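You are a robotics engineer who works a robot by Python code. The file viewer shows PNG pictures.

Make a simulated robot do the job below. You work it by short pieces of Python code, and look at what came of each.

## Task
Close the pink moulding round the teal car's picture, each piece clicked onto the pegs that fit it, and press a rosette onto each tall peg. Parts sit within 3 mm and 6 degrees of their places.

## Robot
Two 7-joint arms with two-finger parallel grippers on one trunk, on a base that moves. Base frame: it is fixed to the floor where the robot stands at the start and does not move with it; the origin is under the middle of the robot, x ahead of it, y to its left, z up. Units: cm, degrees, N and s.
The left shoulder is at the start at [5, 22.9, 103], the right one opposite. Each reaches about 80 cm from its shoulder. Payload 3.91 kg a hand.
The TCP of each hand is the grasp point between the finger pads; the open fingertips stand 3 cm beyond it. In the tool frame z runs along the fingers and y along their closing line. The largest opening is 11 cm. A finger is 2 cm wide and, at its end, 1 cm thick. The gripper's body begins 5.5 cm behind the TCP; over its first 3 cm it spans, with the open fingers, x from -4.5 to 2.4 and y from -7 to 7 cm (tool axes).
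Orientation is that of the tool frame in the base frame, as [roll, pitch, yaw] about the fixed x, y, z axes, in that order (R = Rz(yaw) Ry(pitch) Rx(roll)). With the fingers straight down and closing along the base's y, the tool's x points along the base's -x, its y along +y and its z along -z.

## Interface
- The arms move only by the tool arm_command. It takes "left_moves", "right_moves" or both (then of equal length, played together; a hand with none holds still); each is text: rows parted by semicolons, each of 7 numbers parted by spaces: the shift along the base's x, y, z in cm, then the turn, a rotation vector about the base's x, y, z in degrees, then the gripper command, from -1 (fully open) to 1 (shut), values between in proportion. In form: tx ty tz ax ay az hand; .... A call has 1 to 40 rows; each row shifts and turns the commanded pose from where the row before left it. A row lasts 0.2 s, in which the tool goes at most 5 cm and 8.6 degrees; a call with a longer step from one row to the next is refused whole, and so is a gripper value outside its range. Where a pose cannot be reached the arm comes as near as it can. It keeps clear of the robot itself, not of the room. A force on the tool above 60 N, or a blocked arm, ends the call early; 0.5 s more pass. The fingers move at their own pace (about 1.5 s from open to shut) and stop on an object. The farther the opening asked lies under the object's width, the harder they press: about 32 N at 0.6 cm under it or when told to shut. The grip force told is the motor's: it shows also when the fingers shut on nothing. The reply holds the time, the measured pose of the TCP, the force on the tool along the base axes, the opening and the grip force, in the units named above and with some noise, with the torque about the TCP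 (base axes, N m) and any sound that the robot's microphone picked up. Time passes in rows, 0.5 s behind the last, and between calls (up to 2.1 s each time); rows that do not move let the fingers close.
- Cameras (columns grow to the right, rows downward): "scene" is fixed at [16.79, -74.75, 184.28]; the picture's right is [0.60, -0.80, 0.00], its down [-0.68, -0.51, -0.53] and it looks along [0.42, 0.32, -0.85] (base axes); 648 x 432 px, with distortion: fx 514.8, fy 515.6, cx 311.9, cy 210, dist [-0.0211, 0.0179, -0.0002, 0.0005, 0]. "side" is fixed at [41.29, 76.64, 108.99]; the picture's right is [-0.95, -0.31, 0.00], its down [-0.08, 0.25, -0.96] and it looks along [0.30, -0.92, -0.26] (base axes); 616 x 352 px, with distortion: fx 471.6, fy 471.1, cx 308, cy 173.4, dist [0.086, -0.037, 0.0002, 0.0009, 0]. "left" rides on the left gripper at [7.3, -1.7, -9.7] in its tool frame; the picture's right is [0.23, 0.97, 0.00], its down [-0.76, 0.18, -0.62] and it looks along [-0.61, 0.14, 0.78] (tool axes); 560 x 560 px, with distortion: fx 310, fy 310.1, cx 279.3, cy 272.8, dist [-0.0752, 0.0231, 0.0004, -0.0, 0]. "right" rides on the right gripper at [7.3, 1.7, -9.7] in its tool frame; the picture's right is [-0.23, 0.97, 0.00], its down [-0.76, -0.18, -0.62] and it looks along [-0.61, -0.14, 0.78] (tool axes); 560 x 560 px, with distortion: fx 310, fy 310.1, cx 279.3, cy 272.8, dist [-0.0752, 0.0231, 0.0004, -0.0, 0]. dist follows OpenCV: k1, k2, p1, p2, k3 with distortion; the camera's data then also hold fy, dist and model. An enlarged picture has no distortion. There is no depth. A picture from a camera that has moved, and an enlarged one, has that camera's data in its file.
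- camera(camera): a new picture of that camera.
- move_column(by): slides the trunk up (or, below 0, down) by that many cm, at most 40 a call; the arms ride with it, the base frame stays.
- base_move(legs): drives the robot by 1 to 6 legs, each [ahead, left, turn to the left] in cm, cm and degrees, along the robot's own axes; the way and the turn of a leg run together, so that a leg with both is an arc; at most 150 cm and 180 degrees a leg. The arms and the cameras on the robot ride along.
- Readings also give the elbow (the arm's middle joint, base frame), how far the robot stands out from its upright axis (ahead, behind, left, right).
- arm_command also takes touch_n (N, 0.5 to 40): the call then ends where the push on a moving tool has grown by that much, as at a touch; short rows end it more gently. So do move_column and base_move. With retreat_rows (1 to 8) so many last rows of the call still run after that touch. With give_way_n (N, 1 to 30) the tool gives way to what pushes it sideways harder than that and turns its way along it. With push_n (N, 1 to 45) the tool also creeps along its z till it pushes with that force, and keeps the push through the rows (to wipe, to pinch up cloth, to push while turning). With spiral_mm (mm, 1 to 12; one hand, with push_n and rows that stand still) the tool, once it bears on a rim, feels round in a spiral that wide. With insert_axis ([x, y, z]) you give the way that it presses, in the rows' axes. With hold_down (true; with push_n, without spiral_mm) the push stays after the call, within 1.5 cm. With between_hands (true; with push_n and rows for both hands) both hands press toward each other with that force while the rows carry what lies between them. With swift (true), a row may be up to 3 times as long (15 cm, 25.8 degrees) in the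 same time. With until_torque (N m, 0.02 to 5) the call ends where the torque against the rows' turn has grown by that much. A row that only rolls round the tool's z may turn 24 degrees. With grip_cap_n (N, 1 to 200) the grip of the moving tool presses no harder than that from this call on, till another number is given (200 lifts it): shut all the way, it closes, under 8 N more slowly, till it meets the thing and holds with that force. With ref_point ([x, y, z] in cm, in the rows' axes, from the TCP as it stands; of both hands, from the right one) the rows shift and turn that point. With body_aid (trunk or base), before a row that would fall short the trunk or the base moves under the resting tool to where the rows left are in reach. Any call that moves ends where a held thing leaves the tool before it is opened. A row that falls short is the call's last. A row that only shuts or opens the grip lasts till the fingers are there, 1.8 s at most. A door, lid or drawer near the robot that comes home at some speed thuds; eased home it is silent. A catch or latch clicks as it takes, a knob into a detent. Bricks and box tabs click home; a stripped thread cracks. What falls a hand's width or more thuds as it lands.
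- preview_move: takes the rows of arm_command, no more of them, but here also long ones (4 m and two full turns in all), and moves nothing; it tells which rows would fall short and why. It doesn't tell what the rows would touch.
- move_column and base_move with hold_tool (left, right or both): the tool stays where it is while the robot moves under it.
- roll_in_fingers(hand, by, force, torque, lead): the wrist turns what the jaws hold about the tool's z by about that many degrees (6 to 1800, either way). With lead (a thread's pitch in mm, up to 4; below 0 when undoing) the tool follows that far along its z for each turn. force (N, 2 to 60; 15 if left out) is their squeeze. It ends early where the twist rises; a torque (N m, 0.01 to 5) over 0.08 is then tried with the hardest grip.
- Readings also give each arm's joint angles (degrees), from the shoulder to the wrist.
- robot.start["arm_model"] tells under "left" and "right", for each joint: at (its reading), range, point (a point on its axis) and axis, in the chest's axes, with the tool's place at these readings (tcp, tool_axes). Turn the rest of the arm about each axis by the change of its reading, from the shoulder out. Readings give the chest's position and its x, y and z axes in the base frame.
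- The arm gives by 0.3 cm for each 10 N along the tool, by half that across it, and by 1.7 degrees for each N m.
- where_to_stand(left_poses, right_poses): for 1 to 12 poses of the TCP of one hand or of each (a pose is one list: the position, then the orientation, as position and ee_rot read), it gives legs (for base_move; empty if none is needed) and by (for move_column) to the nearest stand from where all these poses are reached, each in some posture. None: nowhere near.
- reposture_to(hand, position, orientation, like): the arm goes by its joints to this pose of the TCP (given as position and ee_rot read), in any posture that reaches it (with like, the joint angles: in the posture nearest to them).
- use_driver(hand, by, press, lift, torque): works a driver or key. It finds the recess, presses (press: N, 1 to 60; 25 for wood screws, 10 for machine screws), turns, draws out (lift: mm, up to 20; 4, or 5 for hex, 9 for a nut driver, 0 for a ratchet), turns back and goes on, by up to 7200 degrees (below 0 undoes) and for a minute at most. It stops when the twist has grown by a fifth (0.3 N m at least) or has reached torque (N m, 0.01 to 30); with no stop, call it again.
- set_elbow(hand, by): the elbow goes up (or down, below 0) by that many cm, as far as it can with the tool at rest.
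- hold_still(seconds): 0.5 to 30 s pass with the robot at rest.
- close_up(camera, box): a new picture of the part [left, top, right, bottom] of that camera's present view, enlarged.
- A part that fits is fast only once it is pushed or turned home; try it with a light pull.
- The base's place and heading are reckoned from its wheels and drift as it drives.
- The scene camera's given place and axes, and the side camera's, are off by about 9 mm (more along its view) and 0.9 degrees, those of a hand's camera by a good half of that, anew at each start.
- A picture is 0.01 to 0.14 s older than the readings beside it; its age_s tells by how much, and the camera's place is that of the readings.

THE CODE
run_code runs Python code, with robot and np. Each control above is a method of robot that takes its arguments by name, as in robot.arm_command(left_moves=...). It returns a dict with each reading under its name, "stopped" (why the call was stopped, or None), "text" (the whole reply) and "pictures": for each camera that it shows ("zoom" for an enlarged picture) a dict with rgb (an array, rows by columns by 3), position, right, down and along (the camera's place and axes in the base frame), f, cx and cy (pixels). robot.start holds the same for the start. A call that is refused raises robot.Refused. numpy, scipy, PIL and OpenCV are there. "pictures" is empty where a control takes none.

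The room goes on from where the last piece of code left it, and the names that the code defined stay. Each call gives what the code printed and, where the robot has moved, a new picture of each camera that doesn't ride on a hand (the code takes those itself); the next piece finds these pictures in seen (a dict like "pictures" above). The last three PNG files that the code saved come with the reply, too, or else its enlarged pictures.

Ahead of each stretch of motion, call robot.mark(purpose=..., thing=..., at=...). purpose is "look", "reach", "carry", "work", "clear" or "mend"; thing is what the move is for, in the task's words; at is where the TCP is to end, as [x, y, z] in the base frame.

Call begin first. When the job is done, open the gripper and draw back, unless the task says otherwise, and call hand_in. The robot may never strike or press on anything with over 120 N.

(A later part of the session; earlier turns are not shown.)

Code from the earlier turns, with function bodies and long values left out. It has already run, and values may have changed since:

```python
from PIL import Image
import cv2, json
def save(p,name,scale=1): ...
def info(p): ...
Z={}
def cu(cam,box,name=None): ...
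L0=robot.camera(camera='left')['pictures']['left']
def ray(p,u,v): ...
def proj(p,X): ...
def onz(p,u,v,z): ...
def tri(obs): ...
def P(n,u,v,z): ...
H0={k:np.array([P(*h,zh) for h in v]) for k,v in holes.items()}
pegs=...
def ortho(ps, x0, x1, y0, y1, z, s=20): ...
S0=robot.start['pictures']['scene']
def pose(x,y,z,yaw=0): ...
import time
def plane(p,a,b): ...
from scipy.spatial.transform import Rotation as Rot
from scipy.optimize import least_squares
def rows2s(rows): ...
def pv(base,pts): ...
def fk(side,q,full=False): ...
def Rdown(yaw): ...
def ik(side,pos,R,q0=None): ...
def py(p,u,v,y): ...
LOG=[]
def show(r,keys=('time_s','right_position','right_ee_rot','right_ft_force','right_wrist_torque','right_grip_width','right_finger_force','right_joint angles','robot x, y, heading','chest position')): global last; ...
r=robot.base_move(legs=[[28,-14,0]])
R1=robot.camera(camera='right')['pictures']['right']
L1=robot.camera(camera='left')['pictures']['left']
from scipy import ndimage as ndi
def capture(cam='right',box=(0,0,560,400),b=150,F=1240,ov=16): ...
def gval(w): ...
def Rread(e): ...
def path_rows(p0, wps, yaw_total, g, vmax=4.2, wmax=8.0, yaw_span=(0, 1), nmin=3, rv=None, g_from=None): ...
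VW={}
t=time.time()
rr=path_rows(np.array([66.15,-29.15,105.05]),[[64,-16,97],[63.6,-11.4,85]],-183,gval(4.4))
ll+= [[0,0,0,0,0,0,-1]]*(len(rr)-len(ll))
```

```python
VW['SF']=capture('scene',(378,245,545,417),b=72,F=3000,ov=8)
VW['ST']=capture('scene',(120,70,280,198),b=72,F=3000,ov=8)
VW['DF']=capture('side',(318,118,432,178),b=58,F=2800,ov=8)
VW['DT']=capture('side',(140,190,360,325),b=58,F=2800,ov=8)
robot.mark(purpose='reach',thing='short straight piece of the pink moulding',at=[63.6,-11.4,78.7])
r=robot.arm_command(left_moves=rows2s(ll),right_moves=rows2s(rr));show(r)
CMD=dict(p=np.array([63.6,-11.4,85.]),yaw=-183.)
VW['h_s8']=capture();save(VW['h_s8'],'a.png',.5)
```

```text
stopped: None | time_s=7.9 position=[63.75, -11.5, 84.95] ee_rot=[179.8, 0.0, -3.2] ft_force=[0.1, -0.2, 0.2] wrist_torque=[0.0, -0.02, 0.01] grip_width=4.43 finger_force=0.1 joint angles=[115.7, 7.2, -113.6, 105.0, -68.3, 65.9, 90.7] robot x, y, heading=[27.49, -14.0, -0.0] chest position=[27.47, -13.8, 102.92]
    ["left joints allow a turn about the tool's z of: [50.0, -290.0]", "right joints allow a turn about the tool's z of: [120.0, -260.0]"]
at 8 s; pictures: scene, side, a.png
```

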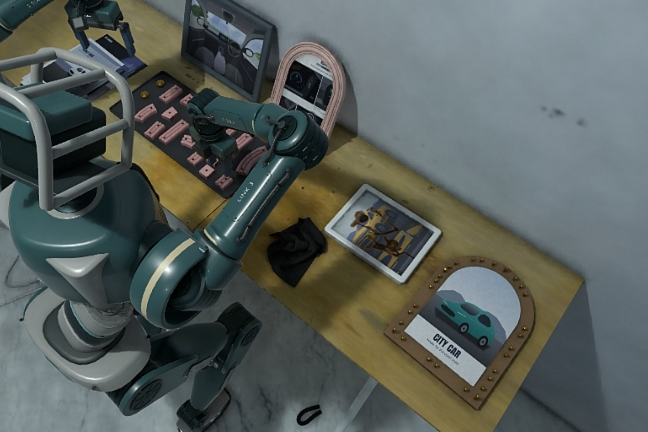

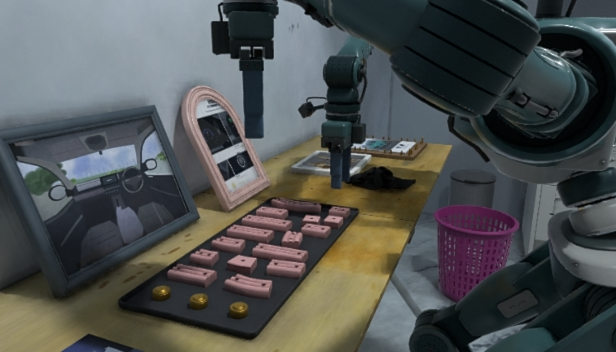

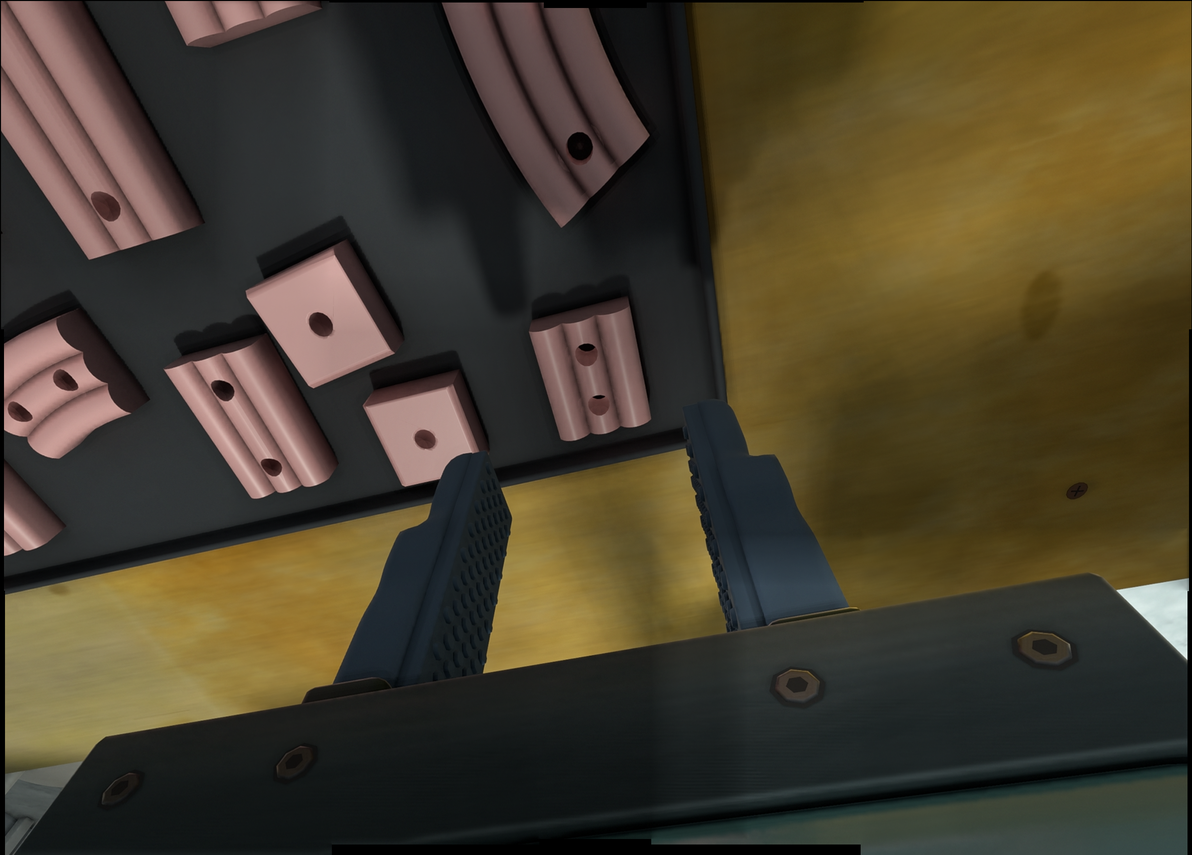

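```python
from scipy.spatial import cKDTree
SH=dict(w=2.95,h=1.5,hs=1.15,e=.95,R=10.35,hb=1.3,wb=2.95,ch=.12,rh=.35,kl=3.5,ex=.5)
SP={k:float(np.linalg.norm(v[-1]-v[0])) for k,v in H0.items() if len(v)==2}
def topz(u,S):
    a=S['w']/3;x=((u+S['w']/2)%a)/a*2-1
    return S['hs']+(S['h']-S['hs'])*np.clip(1-x*x,0,1)**S['ex']
def bend(name,s,u,S,sp):
    if name[0]=='s' or name[0]=='c': return s,u
    R=S['R'];off=np.sqrt(R*R-sp*sp/4) if name!='key' else R
    return (R+u)*np.sin(s/R),(R+u)*np.cos(s/R)-off
NS={k:int((SP.get(k,1)+2)/.16) for k in H0}
def mesh(name,S,sp=0.):
    # origin: bottom face, midway between the holes; x along, +y convex side
    if name[0] in 'sa':
        w=S['w'];t=(1-np.cos(np.linspace(0,np.pi,15)[:-1]))/2
        u=np.r_[np.concatenate([(i+t)*w/3 for i in range(3)]),w-1e-9]-w/2;z=topz(u+1e-12,S);hs=S['hs']
        sl=sp if name[0]=='s' else 2*S['R']*np.arcsin(sp/2/S['R']);Ln=sl+2*S['e'];hc=[-sl/2,sl/2]
    else:
        w=S['wb'] if name!='key' else S['w'];c=S['ch'];hs=S['hb']-c
        u=np.r_[-w/2,np.linspace(-w/2+c,w/2-c,20),w/2];z=np.r_[hs,np.full(20,S['hb']),hs];Ln=S['wb'] if name!='key' else S['kl'];hc=[0]
    k=np.linspace(0,1,9)[1:-1];kb=np.linspace(0,1,20)
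    u=np.r_[u,np.full(7,w/2),w/2-kb*w,np.full(7,-w/2)];z=np.r_[z,hs*(1-k),np.zeros(20),hs*k]
    s=np.linspace(-Ln/2,Ln/2,NS[name]);ss,uu=np.meshgrid(s,u,indexing='ij')
    x,y=bend(name,ss,uu,S,sp);V=np.stack([x,y,np.broadcast_to(z,x.shape)],-1)
    a=np.linspace(0,2*np.pi,20,endpoint=False);Hs=[]
    for c in hc:
        du=S['rh']*np.sin(a);x,y=bend(name,c+S['rh']*np.cos(a),du,S,sp)
        Hs.append(np.stack([x,y,topz(du,S) if name[0] in 'sa' else np.full(20,S['hb'])],1))
    return V,np.array(Hs)
def allpts(name,S,sp): V,Hs=mesh(name,S,sp);return np.r_[V.reshape(-1,3),Hs.reshape(-1,3)]
def Rz(a): a=np.radians(a);return np.array([[np.cos(a),-np.sin(a),0],[np.sin(a),np.cos(a),0],[0,0,1.]])
def place(X,pose): return X@Rz(pose[3]).T+pose[:3]   # pose: x y z yaw
def camR(v): return np.array([v['right'],v['down'],v['along']]).T
def withpose(v,C,R):
    o=dict(v);o['position']=np.array(C);o['right'],o['down'],o['along']=R.T;return o
def ortho_R(R): u,_,vt=np.linalg.svd(R);return u@vt
def sil(uv,grids,step=7):
    # uv: projected vertices; grids: index arrays (ns x np) of closed profiles -> silhouette vertex ids and outward normals
    lo=np.floor(uv.min(0))-12;hi=np.ceil(uv.max(0))+12;W,Hh=(hi-lo).astype(int)
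    if W*Hh>6e6 or W<=0: return np.zeros(0,int),np.zeros((0,2)),None
    m=np.zeros((Hh*2,W*2),np.uint8);q=np.round(((uv-lo)*2+.5)*16).astype(np.int32)
    for G in grids:
        Q=q[G]
        for j in range(G.shape[1]): cv2.fillPoly(m,[np.r_[Q[:,j],Q[::-1,(j+1)%G.shape[1]]]],255,shift=4)
        for i in (0,len(G)//2,-1): cv2.fillPoly(m,[np.ascontiguousarray(Q[i])],255,shift=4)
    m=cv2.morphologyEx(m,cv2.MORPH_CLOSE,np.ones((3,3),np.uint8))
    dt=cv2.distanceTransform(m,cv2.DIST_L2,5);xy=(uv-lo)*2+.5
    d=ndi.map_coordinates(dt,[xy[:,1],xy[:,0]],order=1);ids=np.where(d<2.2)[0];ids=ids[np.argsort(d[ids])]
    b=cv2.GaussianBlur(m.astype(np.float32)/255,(0,0),4);gy,gx=np.gradient(b)
    keep=[];seen_=set()
    for i in ids:
        c=tuple((uv[i]//step).astype(int))
        if c not in seen_: seen_.add(c);keep.append(i)
    ids=np.array(keep,int);cc=[xy[ids,1],xy[ids,0]]
    n=-np.stack([ndi.map_coordinates(gx,cc,order=1),ndi.map_coordinates(gy,cc,order=1)],1);n/=np.linalg.norm(n,axis=1,keepdims=True)+1e-9
    bb=ndi.map_coordinates(b,cc,order=1);ok=(bb>.46)&(bb<.72)
    return ids[ok],n[ok],(lo,m[::2,::2]>0)
def profiles(v,uv,n,rng):
    t=np.arange(-rng-6,rng+6.01,.5);tg=np.stack([-n[:,1],n[:,0]],1);out=0;val=True
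    for o in(-1.5,0,1.5):
        xy=(uv[:,None]+t[None,:,None]*n[:,None]+o*tg[:,None]).astype(np.float32)
        out=out+cv2.remap(v['rgb'],xy[...,0],xy[...,1],cv2.INTER_LINEAR).astype(float)/3
    if 'valid' in v: val=cv2.remap(v['valid'].view(np.uint8),xy[...,0],xy[...,1],cv2.INTER_NEAREST).min(1)>0
    else: val=out.sum(2).min(1)>0
    return t,out,val
def pinkness(c): return (c[...,0]-c[...,1])/(c[...,0]+c[...,1]+16)
def find_edges(v,uv,n,rng,mode):
    if len(uv)==0: return np.zeros(0),np.zeros(0,bool)
    t,c,val=profiles(v,uv,n,rng);ar=np.arange(len(uv))
    if mode=='pink': s=-np.sqrt(c[...,0]+4)
    elif mode=='hole': s=np.sqrt(c.sum(2)/3+4)
    g=ndi.gaussian_filter1d(s,2,axis=1,order=1)*2
    pk=pinkness(c);ins=np.roll(ndi.uniform_filter1d(pk,5,axis=1),8,1);out=np.roll(ndi.uniform_filter1d(pk,5,axis=1),-8,1)
    good=((ins>.05)&(out<ins-.06)&(out<.04)) if mode=='pink' else (out>.05)
    sc=g*good*(np.abs(t)<=rng);i=np.clip(sc.argmax(1),1,len(t)-2)
    a,b,d=g[ar,i-1],g[ar,i],g[ar,i+1];ok=val&(sc[ar,i]>(.2 if mode=='pink' else .25))&(b>=a)&(b>=d)
    return t[i]+.5*np.clip((a-d)/(2*(a-2*b+d)-1e-9),-.5,.5),ok
def piece_obs(v,name,pose,S,sp,rng,holes=True):
    V,Hs=mesh(name,S,sp);X=place(np.r_[V.reshape(-1,3),Hs.reshape(-1,3)],pose)
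    if ((X-v['position'])@v['along']).min()<4: return None
    uv=proj(v,X);h,w=v['rgb'].shape[:2];nv=V.shape[0]*V.shape[1]
    if uv[:,0].max()<0 or uv[:,0].min()>w or uv[:,1].max()<0 or uv[:,1].min()>h: return None
    ids,n,_=sil(uv[:nv],[np.arange(nv).reshape(V.shape[:2])])
    d,ok=find_edges(v,uv[ids],n,rng,'pink');ids,n,d=ids[ok],n[ok],d[ok]
    if holes:
        for k in range(len(Hs)):
            ii=nv+20*k+np.arange(20);p=uv[ii];tg=np.roll(p,-1,0)-np.roll(p,1,0);nn=np.stack([tg[:,1],-tg[:,0]],1);nn/=np.linalg.norm(nn,axis=1,keepdims=True)
            nn*=np.sign(((p-p.mean(0))*nn).sum());dd,ok=find_edges(v,p,nn,min(rng,8),'hole')
            if ok.sum()>6: ids=np.r_[ids,ii[ok]];n=np.r_[n,nn[ok]];d=np.r_[d,dd[ok]]
    if len(ids)<6: return None
    return ids,n,uv[ids]+d[:,None]*n
ZT=75.25
PP={}
for k,v in H0.items():
    if k[0]=='r': continue
    d=v[-1]-v[0];PP[k]=np.array([*v.mean(0)[:2],ZT,np.degrees(np.arctan2(d[1],d[0])) if len(v)==2 else {'key':-3,'c1':3,'c2':-3}[k]])
def pnp(v,X,uv):
    C0,R0_=v['position'],ortho_R(camR(v))
    f=lambda x:np.r_[(proj(withpose(v,C0+x[:3],Rot.from_rotvec(x[3:]).as_matrix()@R0_),X)-uv).ravel(),x[:3]*1,x[3:]*100]
    s=least_squares(f,np.zeros(6));return withpose(v,C0+s.x[:3],Rot.from_rotvec(s.x[3:]).as_matrix()@R0_)
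def overlay(v,objs,name,scale=.5,box=None,pts=None):
    im=v['rgb'].copy()
    for X in objs:
        for p in proj(v,X):
            if np.all(np.abs(p)<1e4): cv2.circle(im,(int(p[0]*16),int(p[1]*16)),int(16*max(1,.8/scale)),(0,255,0),-1,shift=4)
    for p in (pts if pts is not None else []): cv2.circle(im,(int(p[0]*16),int(p[1]*16)),int(16*max(1,.8/scale)),(255,255,0),-1,shift=4)
    if box is not None: im=im[max(0,box[1]):box[3],max(0,box[0]):box[2]]
    Image.fromarray(cv2.resize(im,None,fx=scale,fy=scale,interpolation=cv2.INTER_AREA)).save(name)
def outline(v,name,pose,S=None):
    V,Hs=mesh(name,S or SH,SP.get(name,0));X=place(V.reshape(-1,3),pose)
    if ((X-v['position'])@v['along']).min()<4: return np.zeros((0,3))+v['position']+v['along']
    ids,_,_=sil(proj(v,X),[np.arange(len(X)).reshape(V.shape[:2])],10);return np.r_[X[ids],place(Hs.reshape(-1,3),pose)]
hz=lambda k,i:np.r_[H0[k][i][:2],76.65 if k[0] in 'sa' else 76.55]
FV={}
FV['h_s8']=pnp(VW['h_s8'],np.array([hz('s8',0),hz('s8',1),hz('c2',0),hz('c1',0),hz('s7',0),hz('s7',1),hz('s3',0),hz('a3',0),hz('a5',1)]),2*np.array([[598,405],[587,354],[425,439],[321,324],[271,467],[223,390],[106,206],[580,146],[65,380.]]))
FV['L1']=pnp(VW['L1'],np.array([hz('a3',1),hz('s4',0),hz('s4',1),hz('s3',0),hz('s3',1),hz('key',0),hz('s1',1),hz('s6',0),hz('a5',0)]),np.array([[145,239],[308,203],[302,299],[449,156],[419,341],[831,272],[858,467],[787,17],[633,89.]])/.6)
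print(FV['h_s8']['position']-VW['h_s8']['position'],FV['L1']['position']-VW['L1']['position'])
FV['ST']=VW['ST'];FV['R1']=VW['R1'];FV['DT']=VW['DT']
overlay(FV['h_s8'],[outline(FV['h_s8'],k,PP[k]) for k in PP],'a.png')
overlay(FV['R1'],[outline(FV['R1'],k,PP[k]) for k in PP],'b.png',.7)
overlay(FV['DT'],[outline(FV['DT'],k,PP[k]) for k in PP],'c.png',.7)
```

```text
[-0.61 -0.08 -0.  ] [-0.37  0.6  -0.68]
at 8 s; pictures: a.png, b.png, c.png
```

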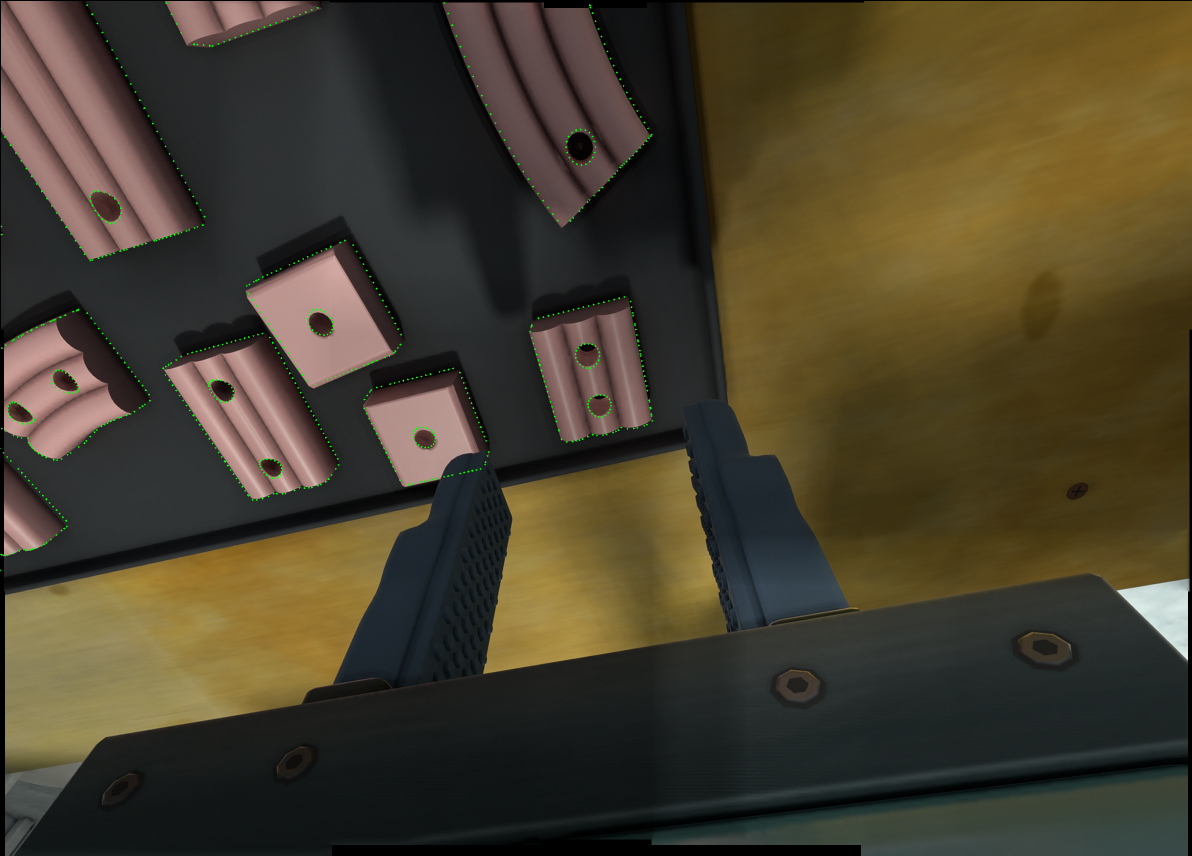

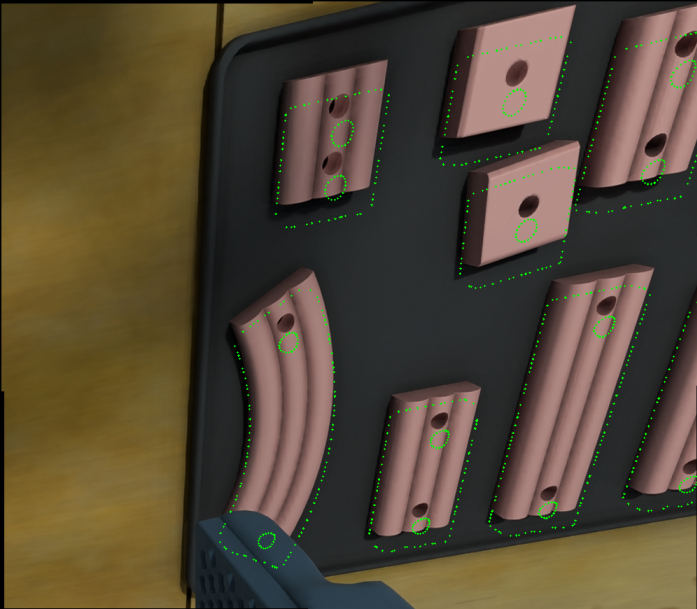

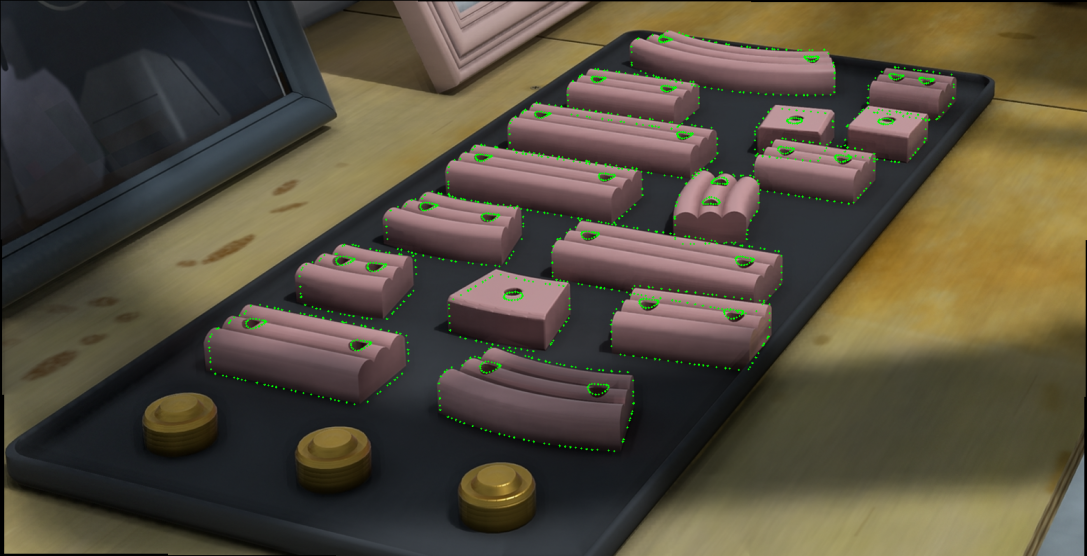

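```python
import inspect
SH.update(hk0=1.6,hk1=1.3,mid=0.)
_mesh0=mesh
def mesh(name,S,sp=0.):
    V,Hs=_mesh0(name,S,sp)
    if name=='key':
        V=V.copy();u=np.linspace(0,1,22);dz=S['hk0']+(S['hk1']-S['hk0'])*u-S['hb']
        V[:,:22,2]+=dz;V[:,22:29,2]*=V[0,21,2]/(S['hb']-S['ch']);V[:,49:,2]*=V[0,0,2]/(S['hb']-S['ch'])
        Hs=Hs.copy();Hs[...,2]=(S['hk0']+S['hk1'])/2+(S['hk1']-S['hk0'])*Hs[...,1]/S['w']
    return V,Hs
FV['R1']=pnp(VW['R1'],np.array([hz('s8',0),hz('s8',1),hz('c2',0),hz('c1',0),hz('s7',1),hz('s3',0),hz('s3',1),hz('a3',0),hz('s4',1)]),np.array([[339,105],[332,163],[517,73],[529,206],[655,145],[606,305],[549,493],[286,322],[420,510.]])/.7)
def light(v): return {k:v[k] for k in('f','cx','cy','position','right','down','along')}
def bundle(vn,skeys,rng,names,fixv=()):
    obs={(a,k):o for a in vn for k in names if (o:=piece_obs(FV[a],k,PP[k],SH,SP.get(k,0),rng)) is not None}
    fv=[a for a in vn if a not in fixv];sk=[k for k in names if k in SP]
    def unpack(x):
        vs={a:light(FV[a]) for a in vn};i=0
        for a in fv: vs[a]=withpose(vs[a],FV[a]['position']+x[i:i+3],Rot.from_rotvec(x[i+3:i+6]/50).as_matrix()@ortho_R(camR(FV[a])));i+=6
        pp={}
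        for k in names: pp[k]=PP[k]+[x[i],x[i+1],0,x[i+2]*10];i+=3
        sp=dict(SP)
        for k in sk: sp[k]=SP[k]+x[i];i+=1
        S=dict(SH)
        for k in skeys: S[k]=SH[k]+x[i];i+=1
        return vs,pp,sp,S
    def f(x,det=False):
        vs,pp,sp,S=unpack(x);X={k:place(allpts(k,S,sp.get(k,0)),pp[k]) for k in names}
        res={ak:((proj(vs[ak[0]],X[ak[1]][o[0]])-o[2])*o[1]).sum(1) for ak,o in obs.items()}
        if det: return res
        pr=[np.r_[(vs[a]['position']-VW[a]['position'])*1.,Rot.from_matrix(camR(vs[a])@ortho_R(camR(VW[a])).T).as_rotvec()*60] for a in fv]
        return np.r_[np.concatenate(list(res.values())),np.concatenate(pr),x*.05]
    n=6*len(fv)+3*len(names)+len(sk)+len(skeys)
    s=least_squares(f,np.zeros(n),loss='soft_l1',f_scale=.7,max_nfev=12,diff_step=None)
    res=f(s.x,True);vs,pp,sp,S=unpack(s.x)
    for a in fv: FV[a]=withpose(FV[a],vs[a]['position'],camR(vs[a]))
    PP.update(pp);SP.update(sp);SH.update(S)
    print({a:(sum(len(r) for k,r in res.items() if k[0]==a),round(float(np.median(np.abs(np.concatenate([r for k,r in res.items() if k[0]==a])))),2)) for a in vn})
t=time.time()
for rng in(12,6,4):
    bundle(['h_s8','R1','L1','ST','DT'],['w','h','hs','e','R','hb','wb','rh','kl','hk0','hk1','ex'],rng,list(PP));print(time.time()-t)
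print({k:round(float(v),3) for k,v in SH.items()});print({k:round(float(v),3) for k,v in SP.items()})
for a in FV: print(a,FV[a]['position']-VW[a]['position'],np.degrees(Rot.from_matrix(camR(FV[a])@ortho_R(camR(VW[a])).T).as_rotvec()))
for k in PP: print(k,PP[k])
overlay(FV['h_s8'],[outline(FV['h_s8'],k,PP[k]) for k in PP],'a.png',.8,(0,200,1400,1100))
overlay(FV['DT'],[outline(FV['DT'],k,PP[k]) for k in PP],'c.png',1,(250,20,1400,700))
```

```text
{'h_s8': (779, 0.33), 'R1': (882, 0.27), 'L1': (1665, 0.26), 'ST': (1474, 0.2), 'DT': (1364, 0.43)}
20.225136518478394
{'h_s8': (786, 0.3), 'R1': (890, 0.23), 'L1': (1688, 0.28), 'ST': (1475, 0.18), 'DT': (1394, 0.33)}
32.14211559295654
{'h_s8': (785, 0.28), 'R1': (892, 0.22), 'L1': (1671, 0.27), 'ST': (1475, 0.19), 'DT': (1402, 0.34)}
41.16041898727417
{'w': 2.994, 'h': 1.357, 'hs': 1.079, 'e': 0.968, 'R': 10.518, 'hb': 1.369, 'wb': 2.971, 'ch': 0.12, 'rh': 0.323, 'kl': 3.595, 'ex': 0.901, 'hk0': 1.367, 'hk1': 1.343, 'mid': 0.0}
{'s1': 4.499, 'a1': 1.488, 'a2': 2.942, 's2': 6.097, 's3': 7.294, 's4': 3.804, 'a3': 8.211, 'a4': 4.195, 's5': 3.284, 's6': 6.697, 'a5': 2.209, 's7': 2.687, 's8': 1.592}
h_s8 [-0.2  -0.13  0.21] [ 0.21  0.21 -0.08]
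L1 [ 0.1   0.5  -0.52] [-0.3   0.4   0.37]
ST [-0.81 -0.35  0.95] [-0.27 -0.3   0.01]
R1 [0.69 0.03 0.14] [-0.22 -0.38 -0.1 ]
DT [ 0.13  0.01 -0.01] [-0.12  0.34  0.22]
s1 [77.5  21.62 75.25 -3.01]
a1 [78.71 15.82 75.25 -2.92]
a2 [77.41 10.11 75.25 -2.97]
s2 [76.13  4.58 75.25 -2.96]
s3 [75.34 -1.1  75.25 -2.95]
s4 [76.55 -6.56 75.25 -2.98]
a3 [ 73.51 -13.13  75.25  -3.  ]
a4 [68.01 21.89 75.25 -2.93]
key [71.93 16.2  75.25 -3.18]
s5 [65.09 15.37 75.25  3.46]
s6 [67.94 10.72 75.25 -2.97]
a5 [ 68.1    4.8   75.25 -79.58]
s7 [65.36 -0.59 75.25 -2.96]
c1 [67.57 -4.61 75.25  4.91]
c2 [63.49 -5.89 75.25 -3.39]
s8 [ 63.8  -11.59  75.25  -2.98]
at 8 s; pictures: a.png, c.png
```

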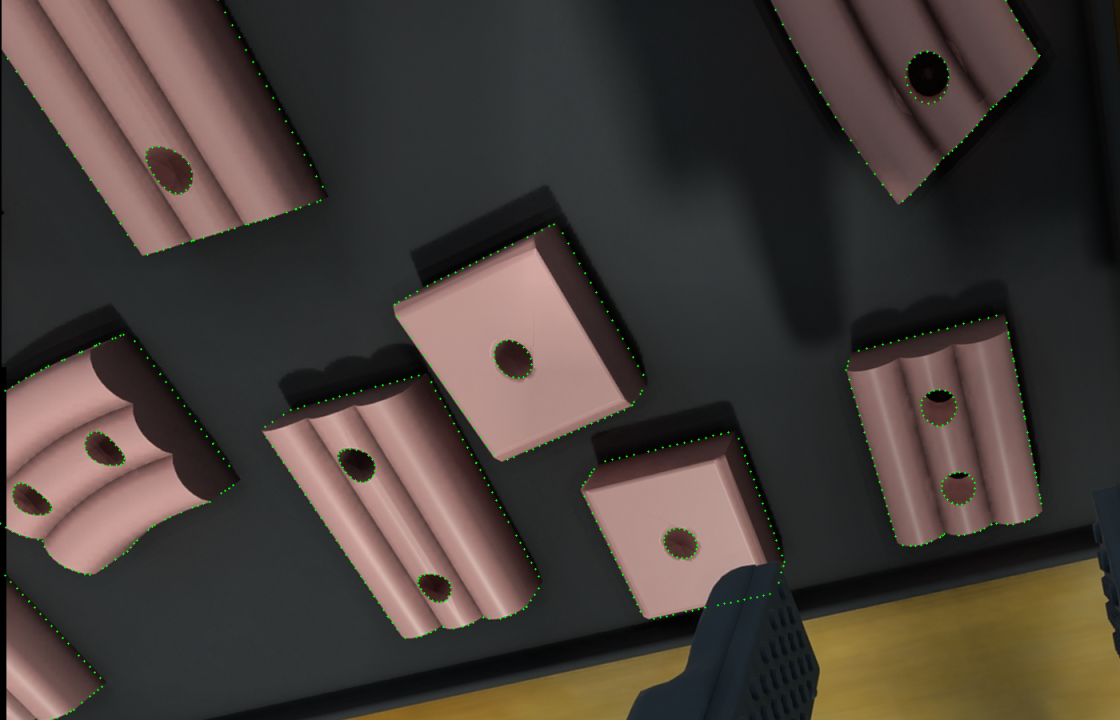

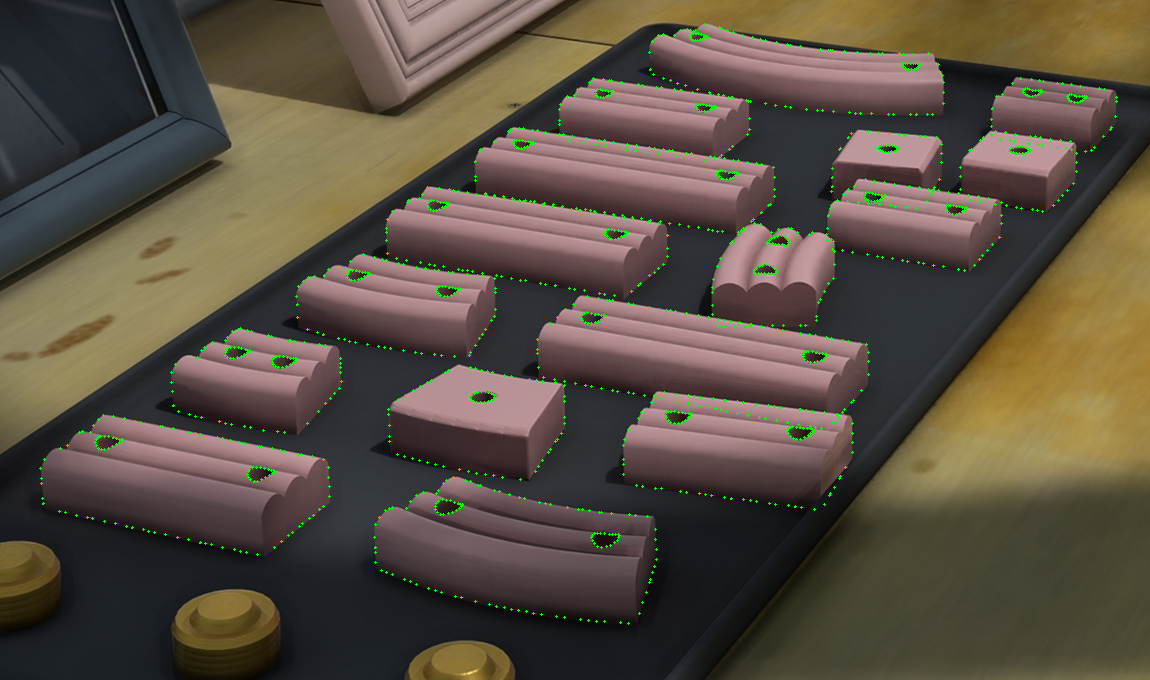

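```python
def crop(v,box,name,scale=2,gain=1,grid=0):
    im=np.clip(v['rgb'][box[1]:box[3],box[0]:box[2]].astype(float)*gain,0,255).astype(np.uint8)
    Image.fromarray(cv2.resize(im,None,fx=scale,fy=scale,interpolation=cv2.INTER_CUBIC)).save(name)
crop(VW['h_s8'],(780,760,1640,1300),'a.png',1.5,2.2)
# frame model (origin midway between the corner pegs, on the board; x up the picture, y left)
def arcpt(s,side): a=s/10.5;return np.array([18.5+10.5*np.sin(a),side*10.5*np.cos(a)])
PEG={'TBL':(0,10.5),'TBR':(0,-10.5),'TK':(29,0)}
for i,x in enumerate([2.5,5.8,7.8,13.9,15.9,17.5]): PEG['L%d'%(i+1)]=(x,10.5)
for i,x in enumerate([2.5,5.2,7.2,11.7,13.7,17.5]): PEG['R%d'%(i+1)]=(x,-10.5)
for i,y in enumerate([8,1.3,-.7,-8]): PEG['B%d'%(i+1)]=(0,y)
for i,s in enumerate([1,2.489,4.489,8.71,10.71,13.66]): PEG['L%d'%(i+7)]=arcpt(s,1)
for i,s in enumerate([1,9.444,11.444,13.66]): PEG['R%d'%(i+7)]=arcpt(s,-1)
PEG={k:np.array(v,float) for k,v in PEG.items()}
FS=dict(pr=.3,ph=1.3,pt=2.1,pc=.12,pw=8.97,pz=.35,bw=12.,bz=1.)
def pegmesh(k,S):
    h=S['pt'] if k[0]=='T' else S['ph'];c=S['pc'];a=np.linspace(0,np.pi/2,4)
    zz=np.r_[np.linspace(0,h-c,14)[:-1],h-c+c*np.sin(a)];rr=np.r_[np.full(13,S['pr']),S['pr']-c+c*np.cos(a)]
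    t=np.linspace(0,2*np.pi,32,endpoint=False)
    return np.stack([PEG[k][0]+rr[:,None]*np.cos(t),PEG[k][1]+rr[:,None]*np.sin(t),np.repeat(zz[:,None],32,1)],-1)
def archline(w,z):
    x0=10.5-w;a=np.linspace(0,np.pi,110);n=70;t=np.linspace(0,1,n,endpoint=False)
    P_=np.r_[np.c_[x0+(18.5-x0)*t,np.full(n,w)],np.c_[18.5+w*np.sin(a),w*np.cos(a)],np.c_[18.5+(x0-18.5)*(t+1/n),np.full(n,-w)],np.c_[np.full(n-1,x0),-w+2*w*t[1:]]]
    return np.c_[P_,np.full(len(P_),z)]
dC=FV['ST']['position']-VW['ST']['position'];FV['SF']=withpose(VW['SF'],FV['ST']['position'],camR(FV['ST']));FV['DF']=withpose(VW['DF'],FV['DT']['position'],camR(FV['DT']))
Za=withpose(Z['fa'],FV['ST']['position'],camR(FV['ST']));Zb=withpose(Z['fb'],FV['ST']['position'],camR(FV['ST']));Zc=withpose(Z['fc'],FV['ST']['position'],camR(FV['ST']))
ZZ={'fa':Za,'fb':Zb,'fc':Zc}
def f(x): return np.concatenate([proj(ZZ[c],place(np.array([[*PEG[n],FS['pt'] if n[0]=='T' else FS['ph']]]),x))[0]-[(u+.5)/1.5-.5,(v+.5)/1.5-.5] for n,c,u,v in pegs if c])
s=least_squares(f,[55.3,-77.4,76,-5]);FP=s.x;print(FP,np.abs(s.fun).mean())
def frame_outline(v,FP):
    out=[place(archline(FS['pw'],FS['pz']),FP),place(archline(FS['bw'],0),FP)]
    for k in PEG:
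        V=pegmesh(k,FS);X=place(V.reshape(-1,3),FP)
        if ((X-v['position'])@v['along']).min()<4: continue
        ids,_,_=sil(proj(v,X),[np.arange(len(X)).reshape(V.shape[:2])],6);out.append(X[ids])
    return [X[(X-v['position'])@v['along']>3] for X in out]
overlay(FV['SF'],frame_outline(FV['SF'],FP),'b.png',1);overlay(FV['DF'],frame_outline(FV['DF'],FP),'c.png',1)
```

```text
[ 55.62 -78.26  75.7   -5.01] 0.40843355372315393
at 8 s; pictures: a.png, b.png, c.png
```

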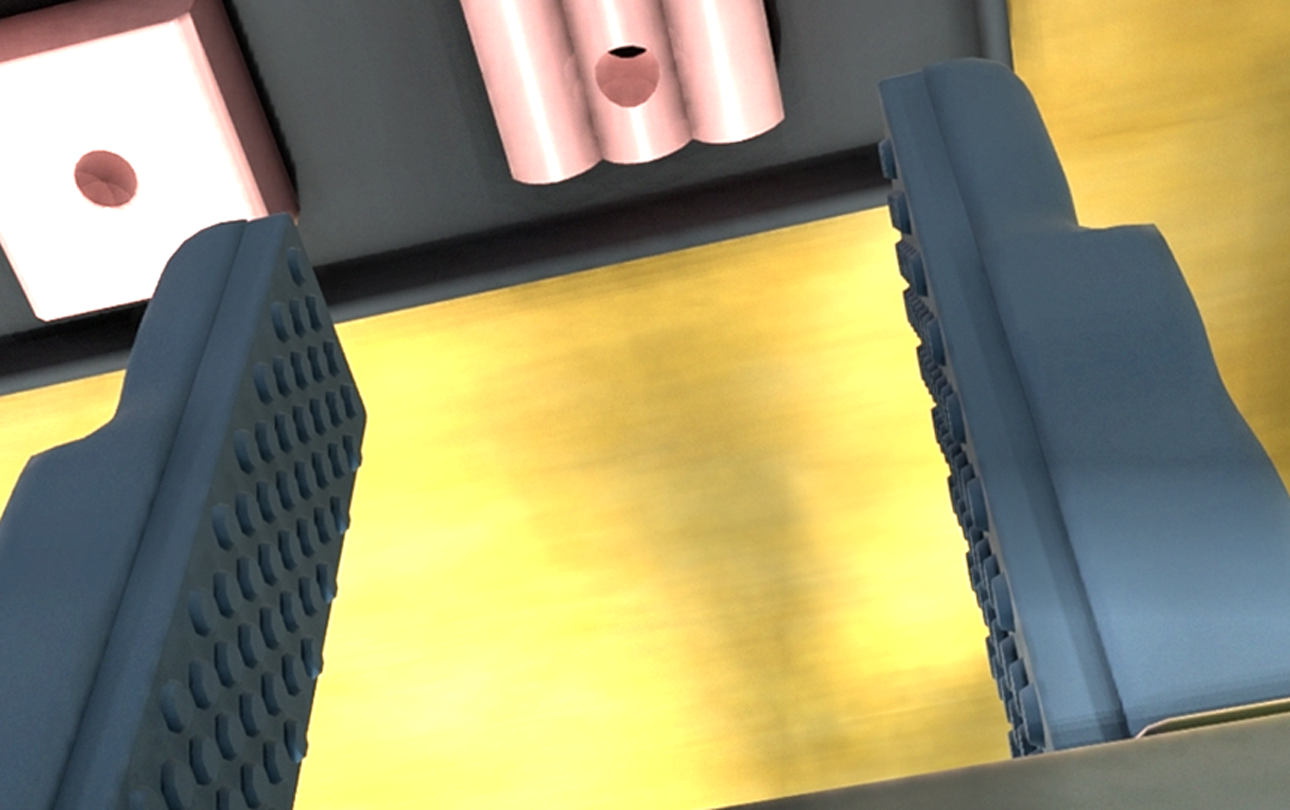

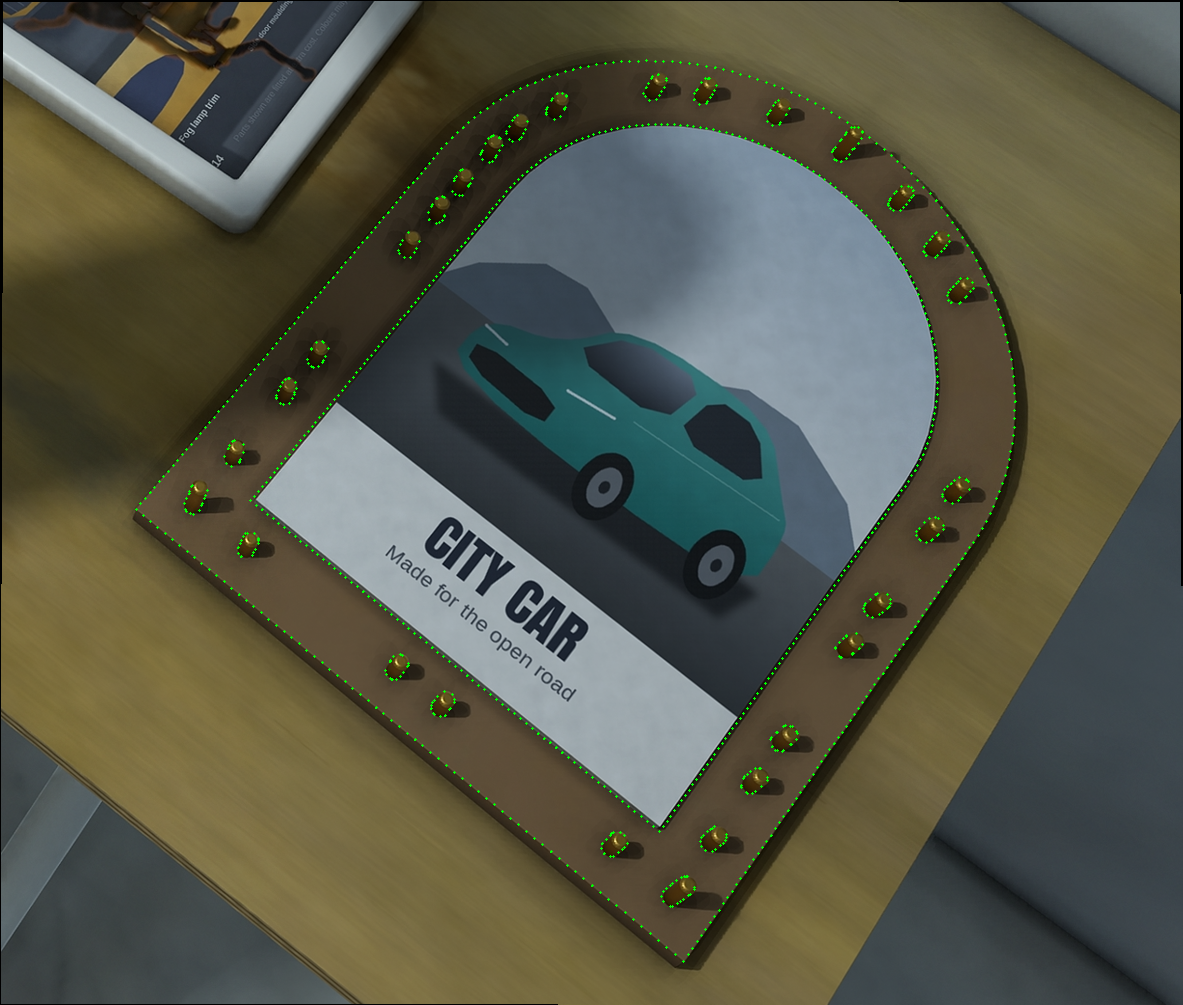

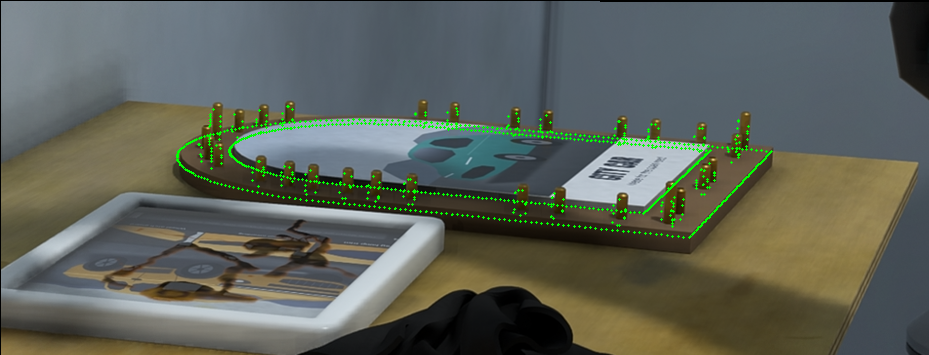

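```python
def ncoord(p,u,v): return np.array([(u-p['cx'])/p['f'],(v-p['cy'])/p['f']])
hs_=VW['h_s8'];cc=lambda u,v:ncoord(hs_,780+(u+.5)/1.5-.5,760+(v+.5)/1.5-.5);gg=lambda n,u,v:ncoord(Z[n],(u+.5)/1.5-.5,(v+.5)/1.5-.5)
FING=[(1,-1,4.42,cc(291,212)),(-1,-1,4.42,cc(368,414)),(1,1,4.42,cc(877,80)),(1,-1,11.01,gg('g1',373,234)),(-1,-1,11.01,gg('g1',491,450)),(1,1,11.01,gg('g2',185,165)),(-1,1,11.01,gg('g2',184,436))]
# nominal mount
al=np.array([-0.6077,-0.1422,0.7813]);rg=np.array([-0.228,0.9736,0]);Rn=ortho_R(np.array([rg,np.cross(al,rg),al]).T);tn=np.array([7.3,1.7,-9.7])
for a in('R1','h_s8'):
    v=VW[a];Rt=Rread(v['read']['right_ee_rot']);print(Rt.T@(v['position']-v['read']['right_position']),np.degrees(Rot.from_matrix(Rt.T@ortho_R(camR(v))@Rn.T).as_rotvec()))
def hand_eye(views,verbose=True):
    def f(x):
        t=tn+x[:3];R=Rot.from_rotvec(np.radians(x[3:6])).as_matrix()@Rn;res=[]
        for sx,sy,w,uv in FING:
            q=R.T@(np.array([sx*(1+x[6]),sy*(w/2+x[7]),3])-t);res+=list((q[:2]/q[2]-uv)*1240/2)
        for a in views:
            v=VW[a];Rt=ortho_R(camR(v))@Rn.T;pt=v['position']-Rt@tn   # tool pose as read
            res+=list((pt+Rt@t+x[8:11]-FV[a]['position'])/.12)
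            res+=list(np.degrees(Rot.from_matrix(Rz(x[11])@Rt@R@camR(FV[a]).T).as_rotvec())/.15)
        return np.r_[res,x[:3]/.5,x[3:6]/.5,x[6]/.1,x[7]/.1,x[8:11]/.5,x[11]/.3]
    s=least_squares(f,np.zeros(12));x=s.x
    if verbose: print(x,'\n',s.fun,'\n',np.sqrt(np.diag(np.linalg.inv(s.jac.T@s.jac))))
    return tn+x[:3],Rot.from_rotvec(np.radians(x[3:6])).as_matrix()@Rn,x
tc,Rc,xhe=hand_eye(['R1','h_s8'])
def tool_of(v):
    Rt=camR(v)@Rc.T;return v['position']-Rt@tc,Rt
def yaw_of(Rt): return np.degrees(np.arctan2(-Rt[1,0],-Rt[0,0]))
def tilt_of(Rt): return np.degrees(np.cross(Rt[:,2],[0,0,-1.]))[:2]  # turn about base x,y that sets the tool upright
p,Rt=tool_of(FV['h_s8']);print(p,yaw_of(Rt),tilt_of(Rt))
```

```text
[ 7.43  1.6  -9.85] [ 0.02  0.14 -0.05]
[ 7.07  1.63 -9.81] [ 0.01 -0.02 -0.02]
[-0.38  0.05 -0.48  0.23 -0.28  0.15 -0.02  0.08  0.24 -0.06 -0.3   0.06] 
 [ 0.   -0.46  0.58  1.24 -0.36  0.55 -0.36 -0.77 -0.23  0.08  0.16  0.59  0.03 -1.29 -0.62 -0.37  0.35 -0.03  0.71  0.02  0.51  0.4  -0.2   0.22  0.33 -0.12
 -0.75  0.1  -0.96  0.45 -0.55  0.31 -0.16  0.81  0.48 -0.12 -0.6   0.2 ] 
 [0.04 0.03 0.07 0.09 0.1  0.11 0.01 0.02 0.08 0.08 0.11 0.14]
[ 63.7  -11.55  84.78] 176.90357691969422 [0.22 0.02]
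at 8 s; pictures: none, as the robot has not moved
```

```python
OFF=np.array(xhe[8:11])   # picture world minus reading world
def grip_mask(v,w):
    h,W=v['rgb'].shape[:2];m=np.zeros((h,W),np.uint8)
    def pj(X): q=(np.array(X,float)-tc)@Rc;return np.c_[v['f']*q[:,0]/q[:,2]+v['cx'],v['f']*q[:,1]/q[:,2]+v['cy']]
    for s in(-1,1):
        for z0,z1,th in((-5,3.03,1.12),(-5,1.3,1.75),(-5,-1.5,2.4)):
            X=[[x,s*y,z] for x in(-1.03,1.05) for y in(w/2-.02,w/2+th) for z in(z0,z1)]
            cv2.fillConvexPoly(m,cv2.convexHull(pj(X).astype(np.int32)),1)
    q=np.array([ncoord(hs_,2*a,2*b) for a,b in[(-100,900),(100,733),(1095,568),(1300,700),(1300,2000),(-100,2000)]])*v['f']+[v['cx'],v['cy']]
    cv2.fillPoly(m,[q.astype(np.int32)],1);return m>0
def prep(v):
    Rt=ortho_R(camR(v))@Rn.T;pt=v['position']-Rt@tn;rd=v['read']
    Rt=ortho_R(Rt+Rread(rd['right_ee_rot']));pt=(pt+np.array(rd['right_position']))/2
    o=withpose(v,pt+OFF+Rt@tc,Rt@Rc);o['valid']=v['valid']&~grip_mask(v,rd['right_grip_width']);o['pt_read']=pt;o['Rt_read']=Rt;return o
def fit_cam(v,getobs,rngs=(30,12,5,4),sp=.3,sr=.3):
    C0,R0_=v['position'].copy(),camR(v).copy();x=np.zeros(6)
    mk=lambda x:withpose(light(v),C0+x[:3],Rot.from_rotvec(np.radians(x[3:])).as_matrix()@R0_)
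    for rng in rngs:
        c=mk(x);X,n,uv=getobs(withpose(v,c['position'],camR(c)),rng)
        if len(X)<10: print('few points',len(X));break
        s=least_squares(lambda x:np.r_[((proj(mk(x),X)-uv)*n).sum(1),x[:3]/sp*2,x[3:]/sr*2],x,loss='cauchy',f_scale=max(.8,rng/6));x=s.x
    c=mk(x);o=withpose(v,c['position'],camR(c))
    if len(X)>=10: o['fit']=(len(X),round(float(np.median(np.abs(s.fun[:-6]))),2),x.round(2))
    return o
ONTRAY=set(PP)
def tray_obs(skip=()):
    def g(v,rng):
        A=[(place(allpts(k,SH,SP.get(k,0))[o[0]],PP[k]),o[1],o[2]) for k in ONTRAY if k not in skip and (o:=piece_obs(v,k,PP[k],SH,SP.get(k,0),rng)) is not None]
        return [np.concatenate(z) for z in zip(*A)] if A else ([],[],[])
    return g
def fit_piece(v,k,pose,rngs=(25,10,4,3),zs=.01):
    X0=allpts(k,SH,SP.get(k,0));z0=pose[2];pose=np.array(pose,float)
    for rng in rngs:
        o=piece_obs(v,k,pose,SH,SP.get(k,0),rng)
        if o is None: print('piece not seen');return pose,None
        s=least_squares(lambda x:np.r_[((proj(v,place(X0[o[0]],x))-o[2])*o[1]).sum(1),(x[2]-z0)/zs],pose,loss='cauchy',f_scale=max(.8,rng/6),x_scale=[.1,.1,.1,1]);pose=s.x
    return pose,(len(o[0]),round(float(np.median(np.abs(s.fun))),2))
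def wrap(a,m=360): return (a+m/2)%m-m/2
def go(rows,**kw):
    r=robot.arm_command(right_moves=rows2s(rows),**kw);show(r,keys=('time_s','right_position','right_ee_rot','right_ft_force','right_wrist_torque','right_grip_width','right_finger_force','right_joint angles'));return r
GZ=.47
HELD={}
def grasp(k,v,yaw,off=(0,0),w=4.4,gz=GZ):
    # off: where the TCP goes in the piece's own axes
    p,Rt=tool_of(v);tgt=place(np.array([[off[0],off[1],gz+3]]),PP[k])[0];d=tgt-p;dy=wrap(yaw-yaw_of(Rt));tl=tilt_of(Rt)
    print('to go',d,'turn',round(dy,2),'tilt',tl);assert np.linalg.norm(d[:2])<2 and abs(dy)<8 and -9<d[2]<0
    wz=np.array([.3,.33,.24,.1,.03]);wx=np.array([.55,.45,0,0,0])
    rows=[[d[0]*a,d[1]*a,d[2]*b,tl[0]*a,tl[1]*a,dy*a,gval(w)] for a,b in zip(wx,wz)]+[[0,0,0,0,0,0,gval(w)],[0,0,0,0,0,0,1]]
    return go(rows)
def measure_held(k,yaw):
    v=fit_cam(prep(capture()),tray_obs([k]));VW['g_'+k]=v;p,Rt=tool_of(v)
    pose,q=fit_piece(v,k,PP[k]);print('cam',v.get('fit'),'tool',p,round(yaw_of(Rt),2),tilt_of(Rt),'piece',pose,q,'free z',fit_piece(v,k,pose,(4,3),zs=1)[0])
    HELD.update(k=k,t=Rt.T@(pose[:3]-p),R=Rt.T@Rz(pose[3]));print('in hand',HELD['t'],'rel yaw',round(wrap(pose[3]-yaw_of(Rt)),2))
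    ONTRAY.discard(k);overlay(v,[outline(v,k,pose)]+[outline(v,j,PP[j]) for j in ONTRAY],'a.png',.5,(300,100,2100,1400));return v
robot.mark(purpose='reach',thing='short straight piece of the pink moulding',at=[63.7,-11.5,78.9])
r=grasp('s8',FV['h_s8'],PP['s8'][3]-180)
v=measure_held('s8',0)
```

```text
to go [ 0.1  -0.04 -6.06] turn 0.12 tilt [0.22 0.02]
stopped: None | time_s=9.7 position=[63.78, -11.63, 78.92] ee_rot=[-179.9, 0.1, -3.1] ft_force=[0.0, 0.5, 0.0] wrist_torque=[-0.02, 0.0, 0.02] grip_width=2.94 finger_force=32.0 joint angles=[110.4, 4.5, -119.8, 104.5, -74.6, 58.9, 93.1]
    ['left_mean force: [0.1, -0.03, 0.04]', 'right_mean force: [0.29, 0.1, 0.17]', "right joints allow a turn about the tool's z of: [110.0, -260.0]"]
cam (387, 0.42, array([-0.14,  0.12,  0.08, -0.27, -0.03,  0.15])) tool [ 63.74 -11.63  78.73] 177.03 [ 0.14 -0.02] piece [ 63.81 -11.66  75.28  -2.97] (61, 0.12) free z [ 63.81 -11.66  75.29  -2.99]
in hand [0.07 0.01 3.44] rel yaw 180.0
at 10 s; pictures: scene, side, a.png
```

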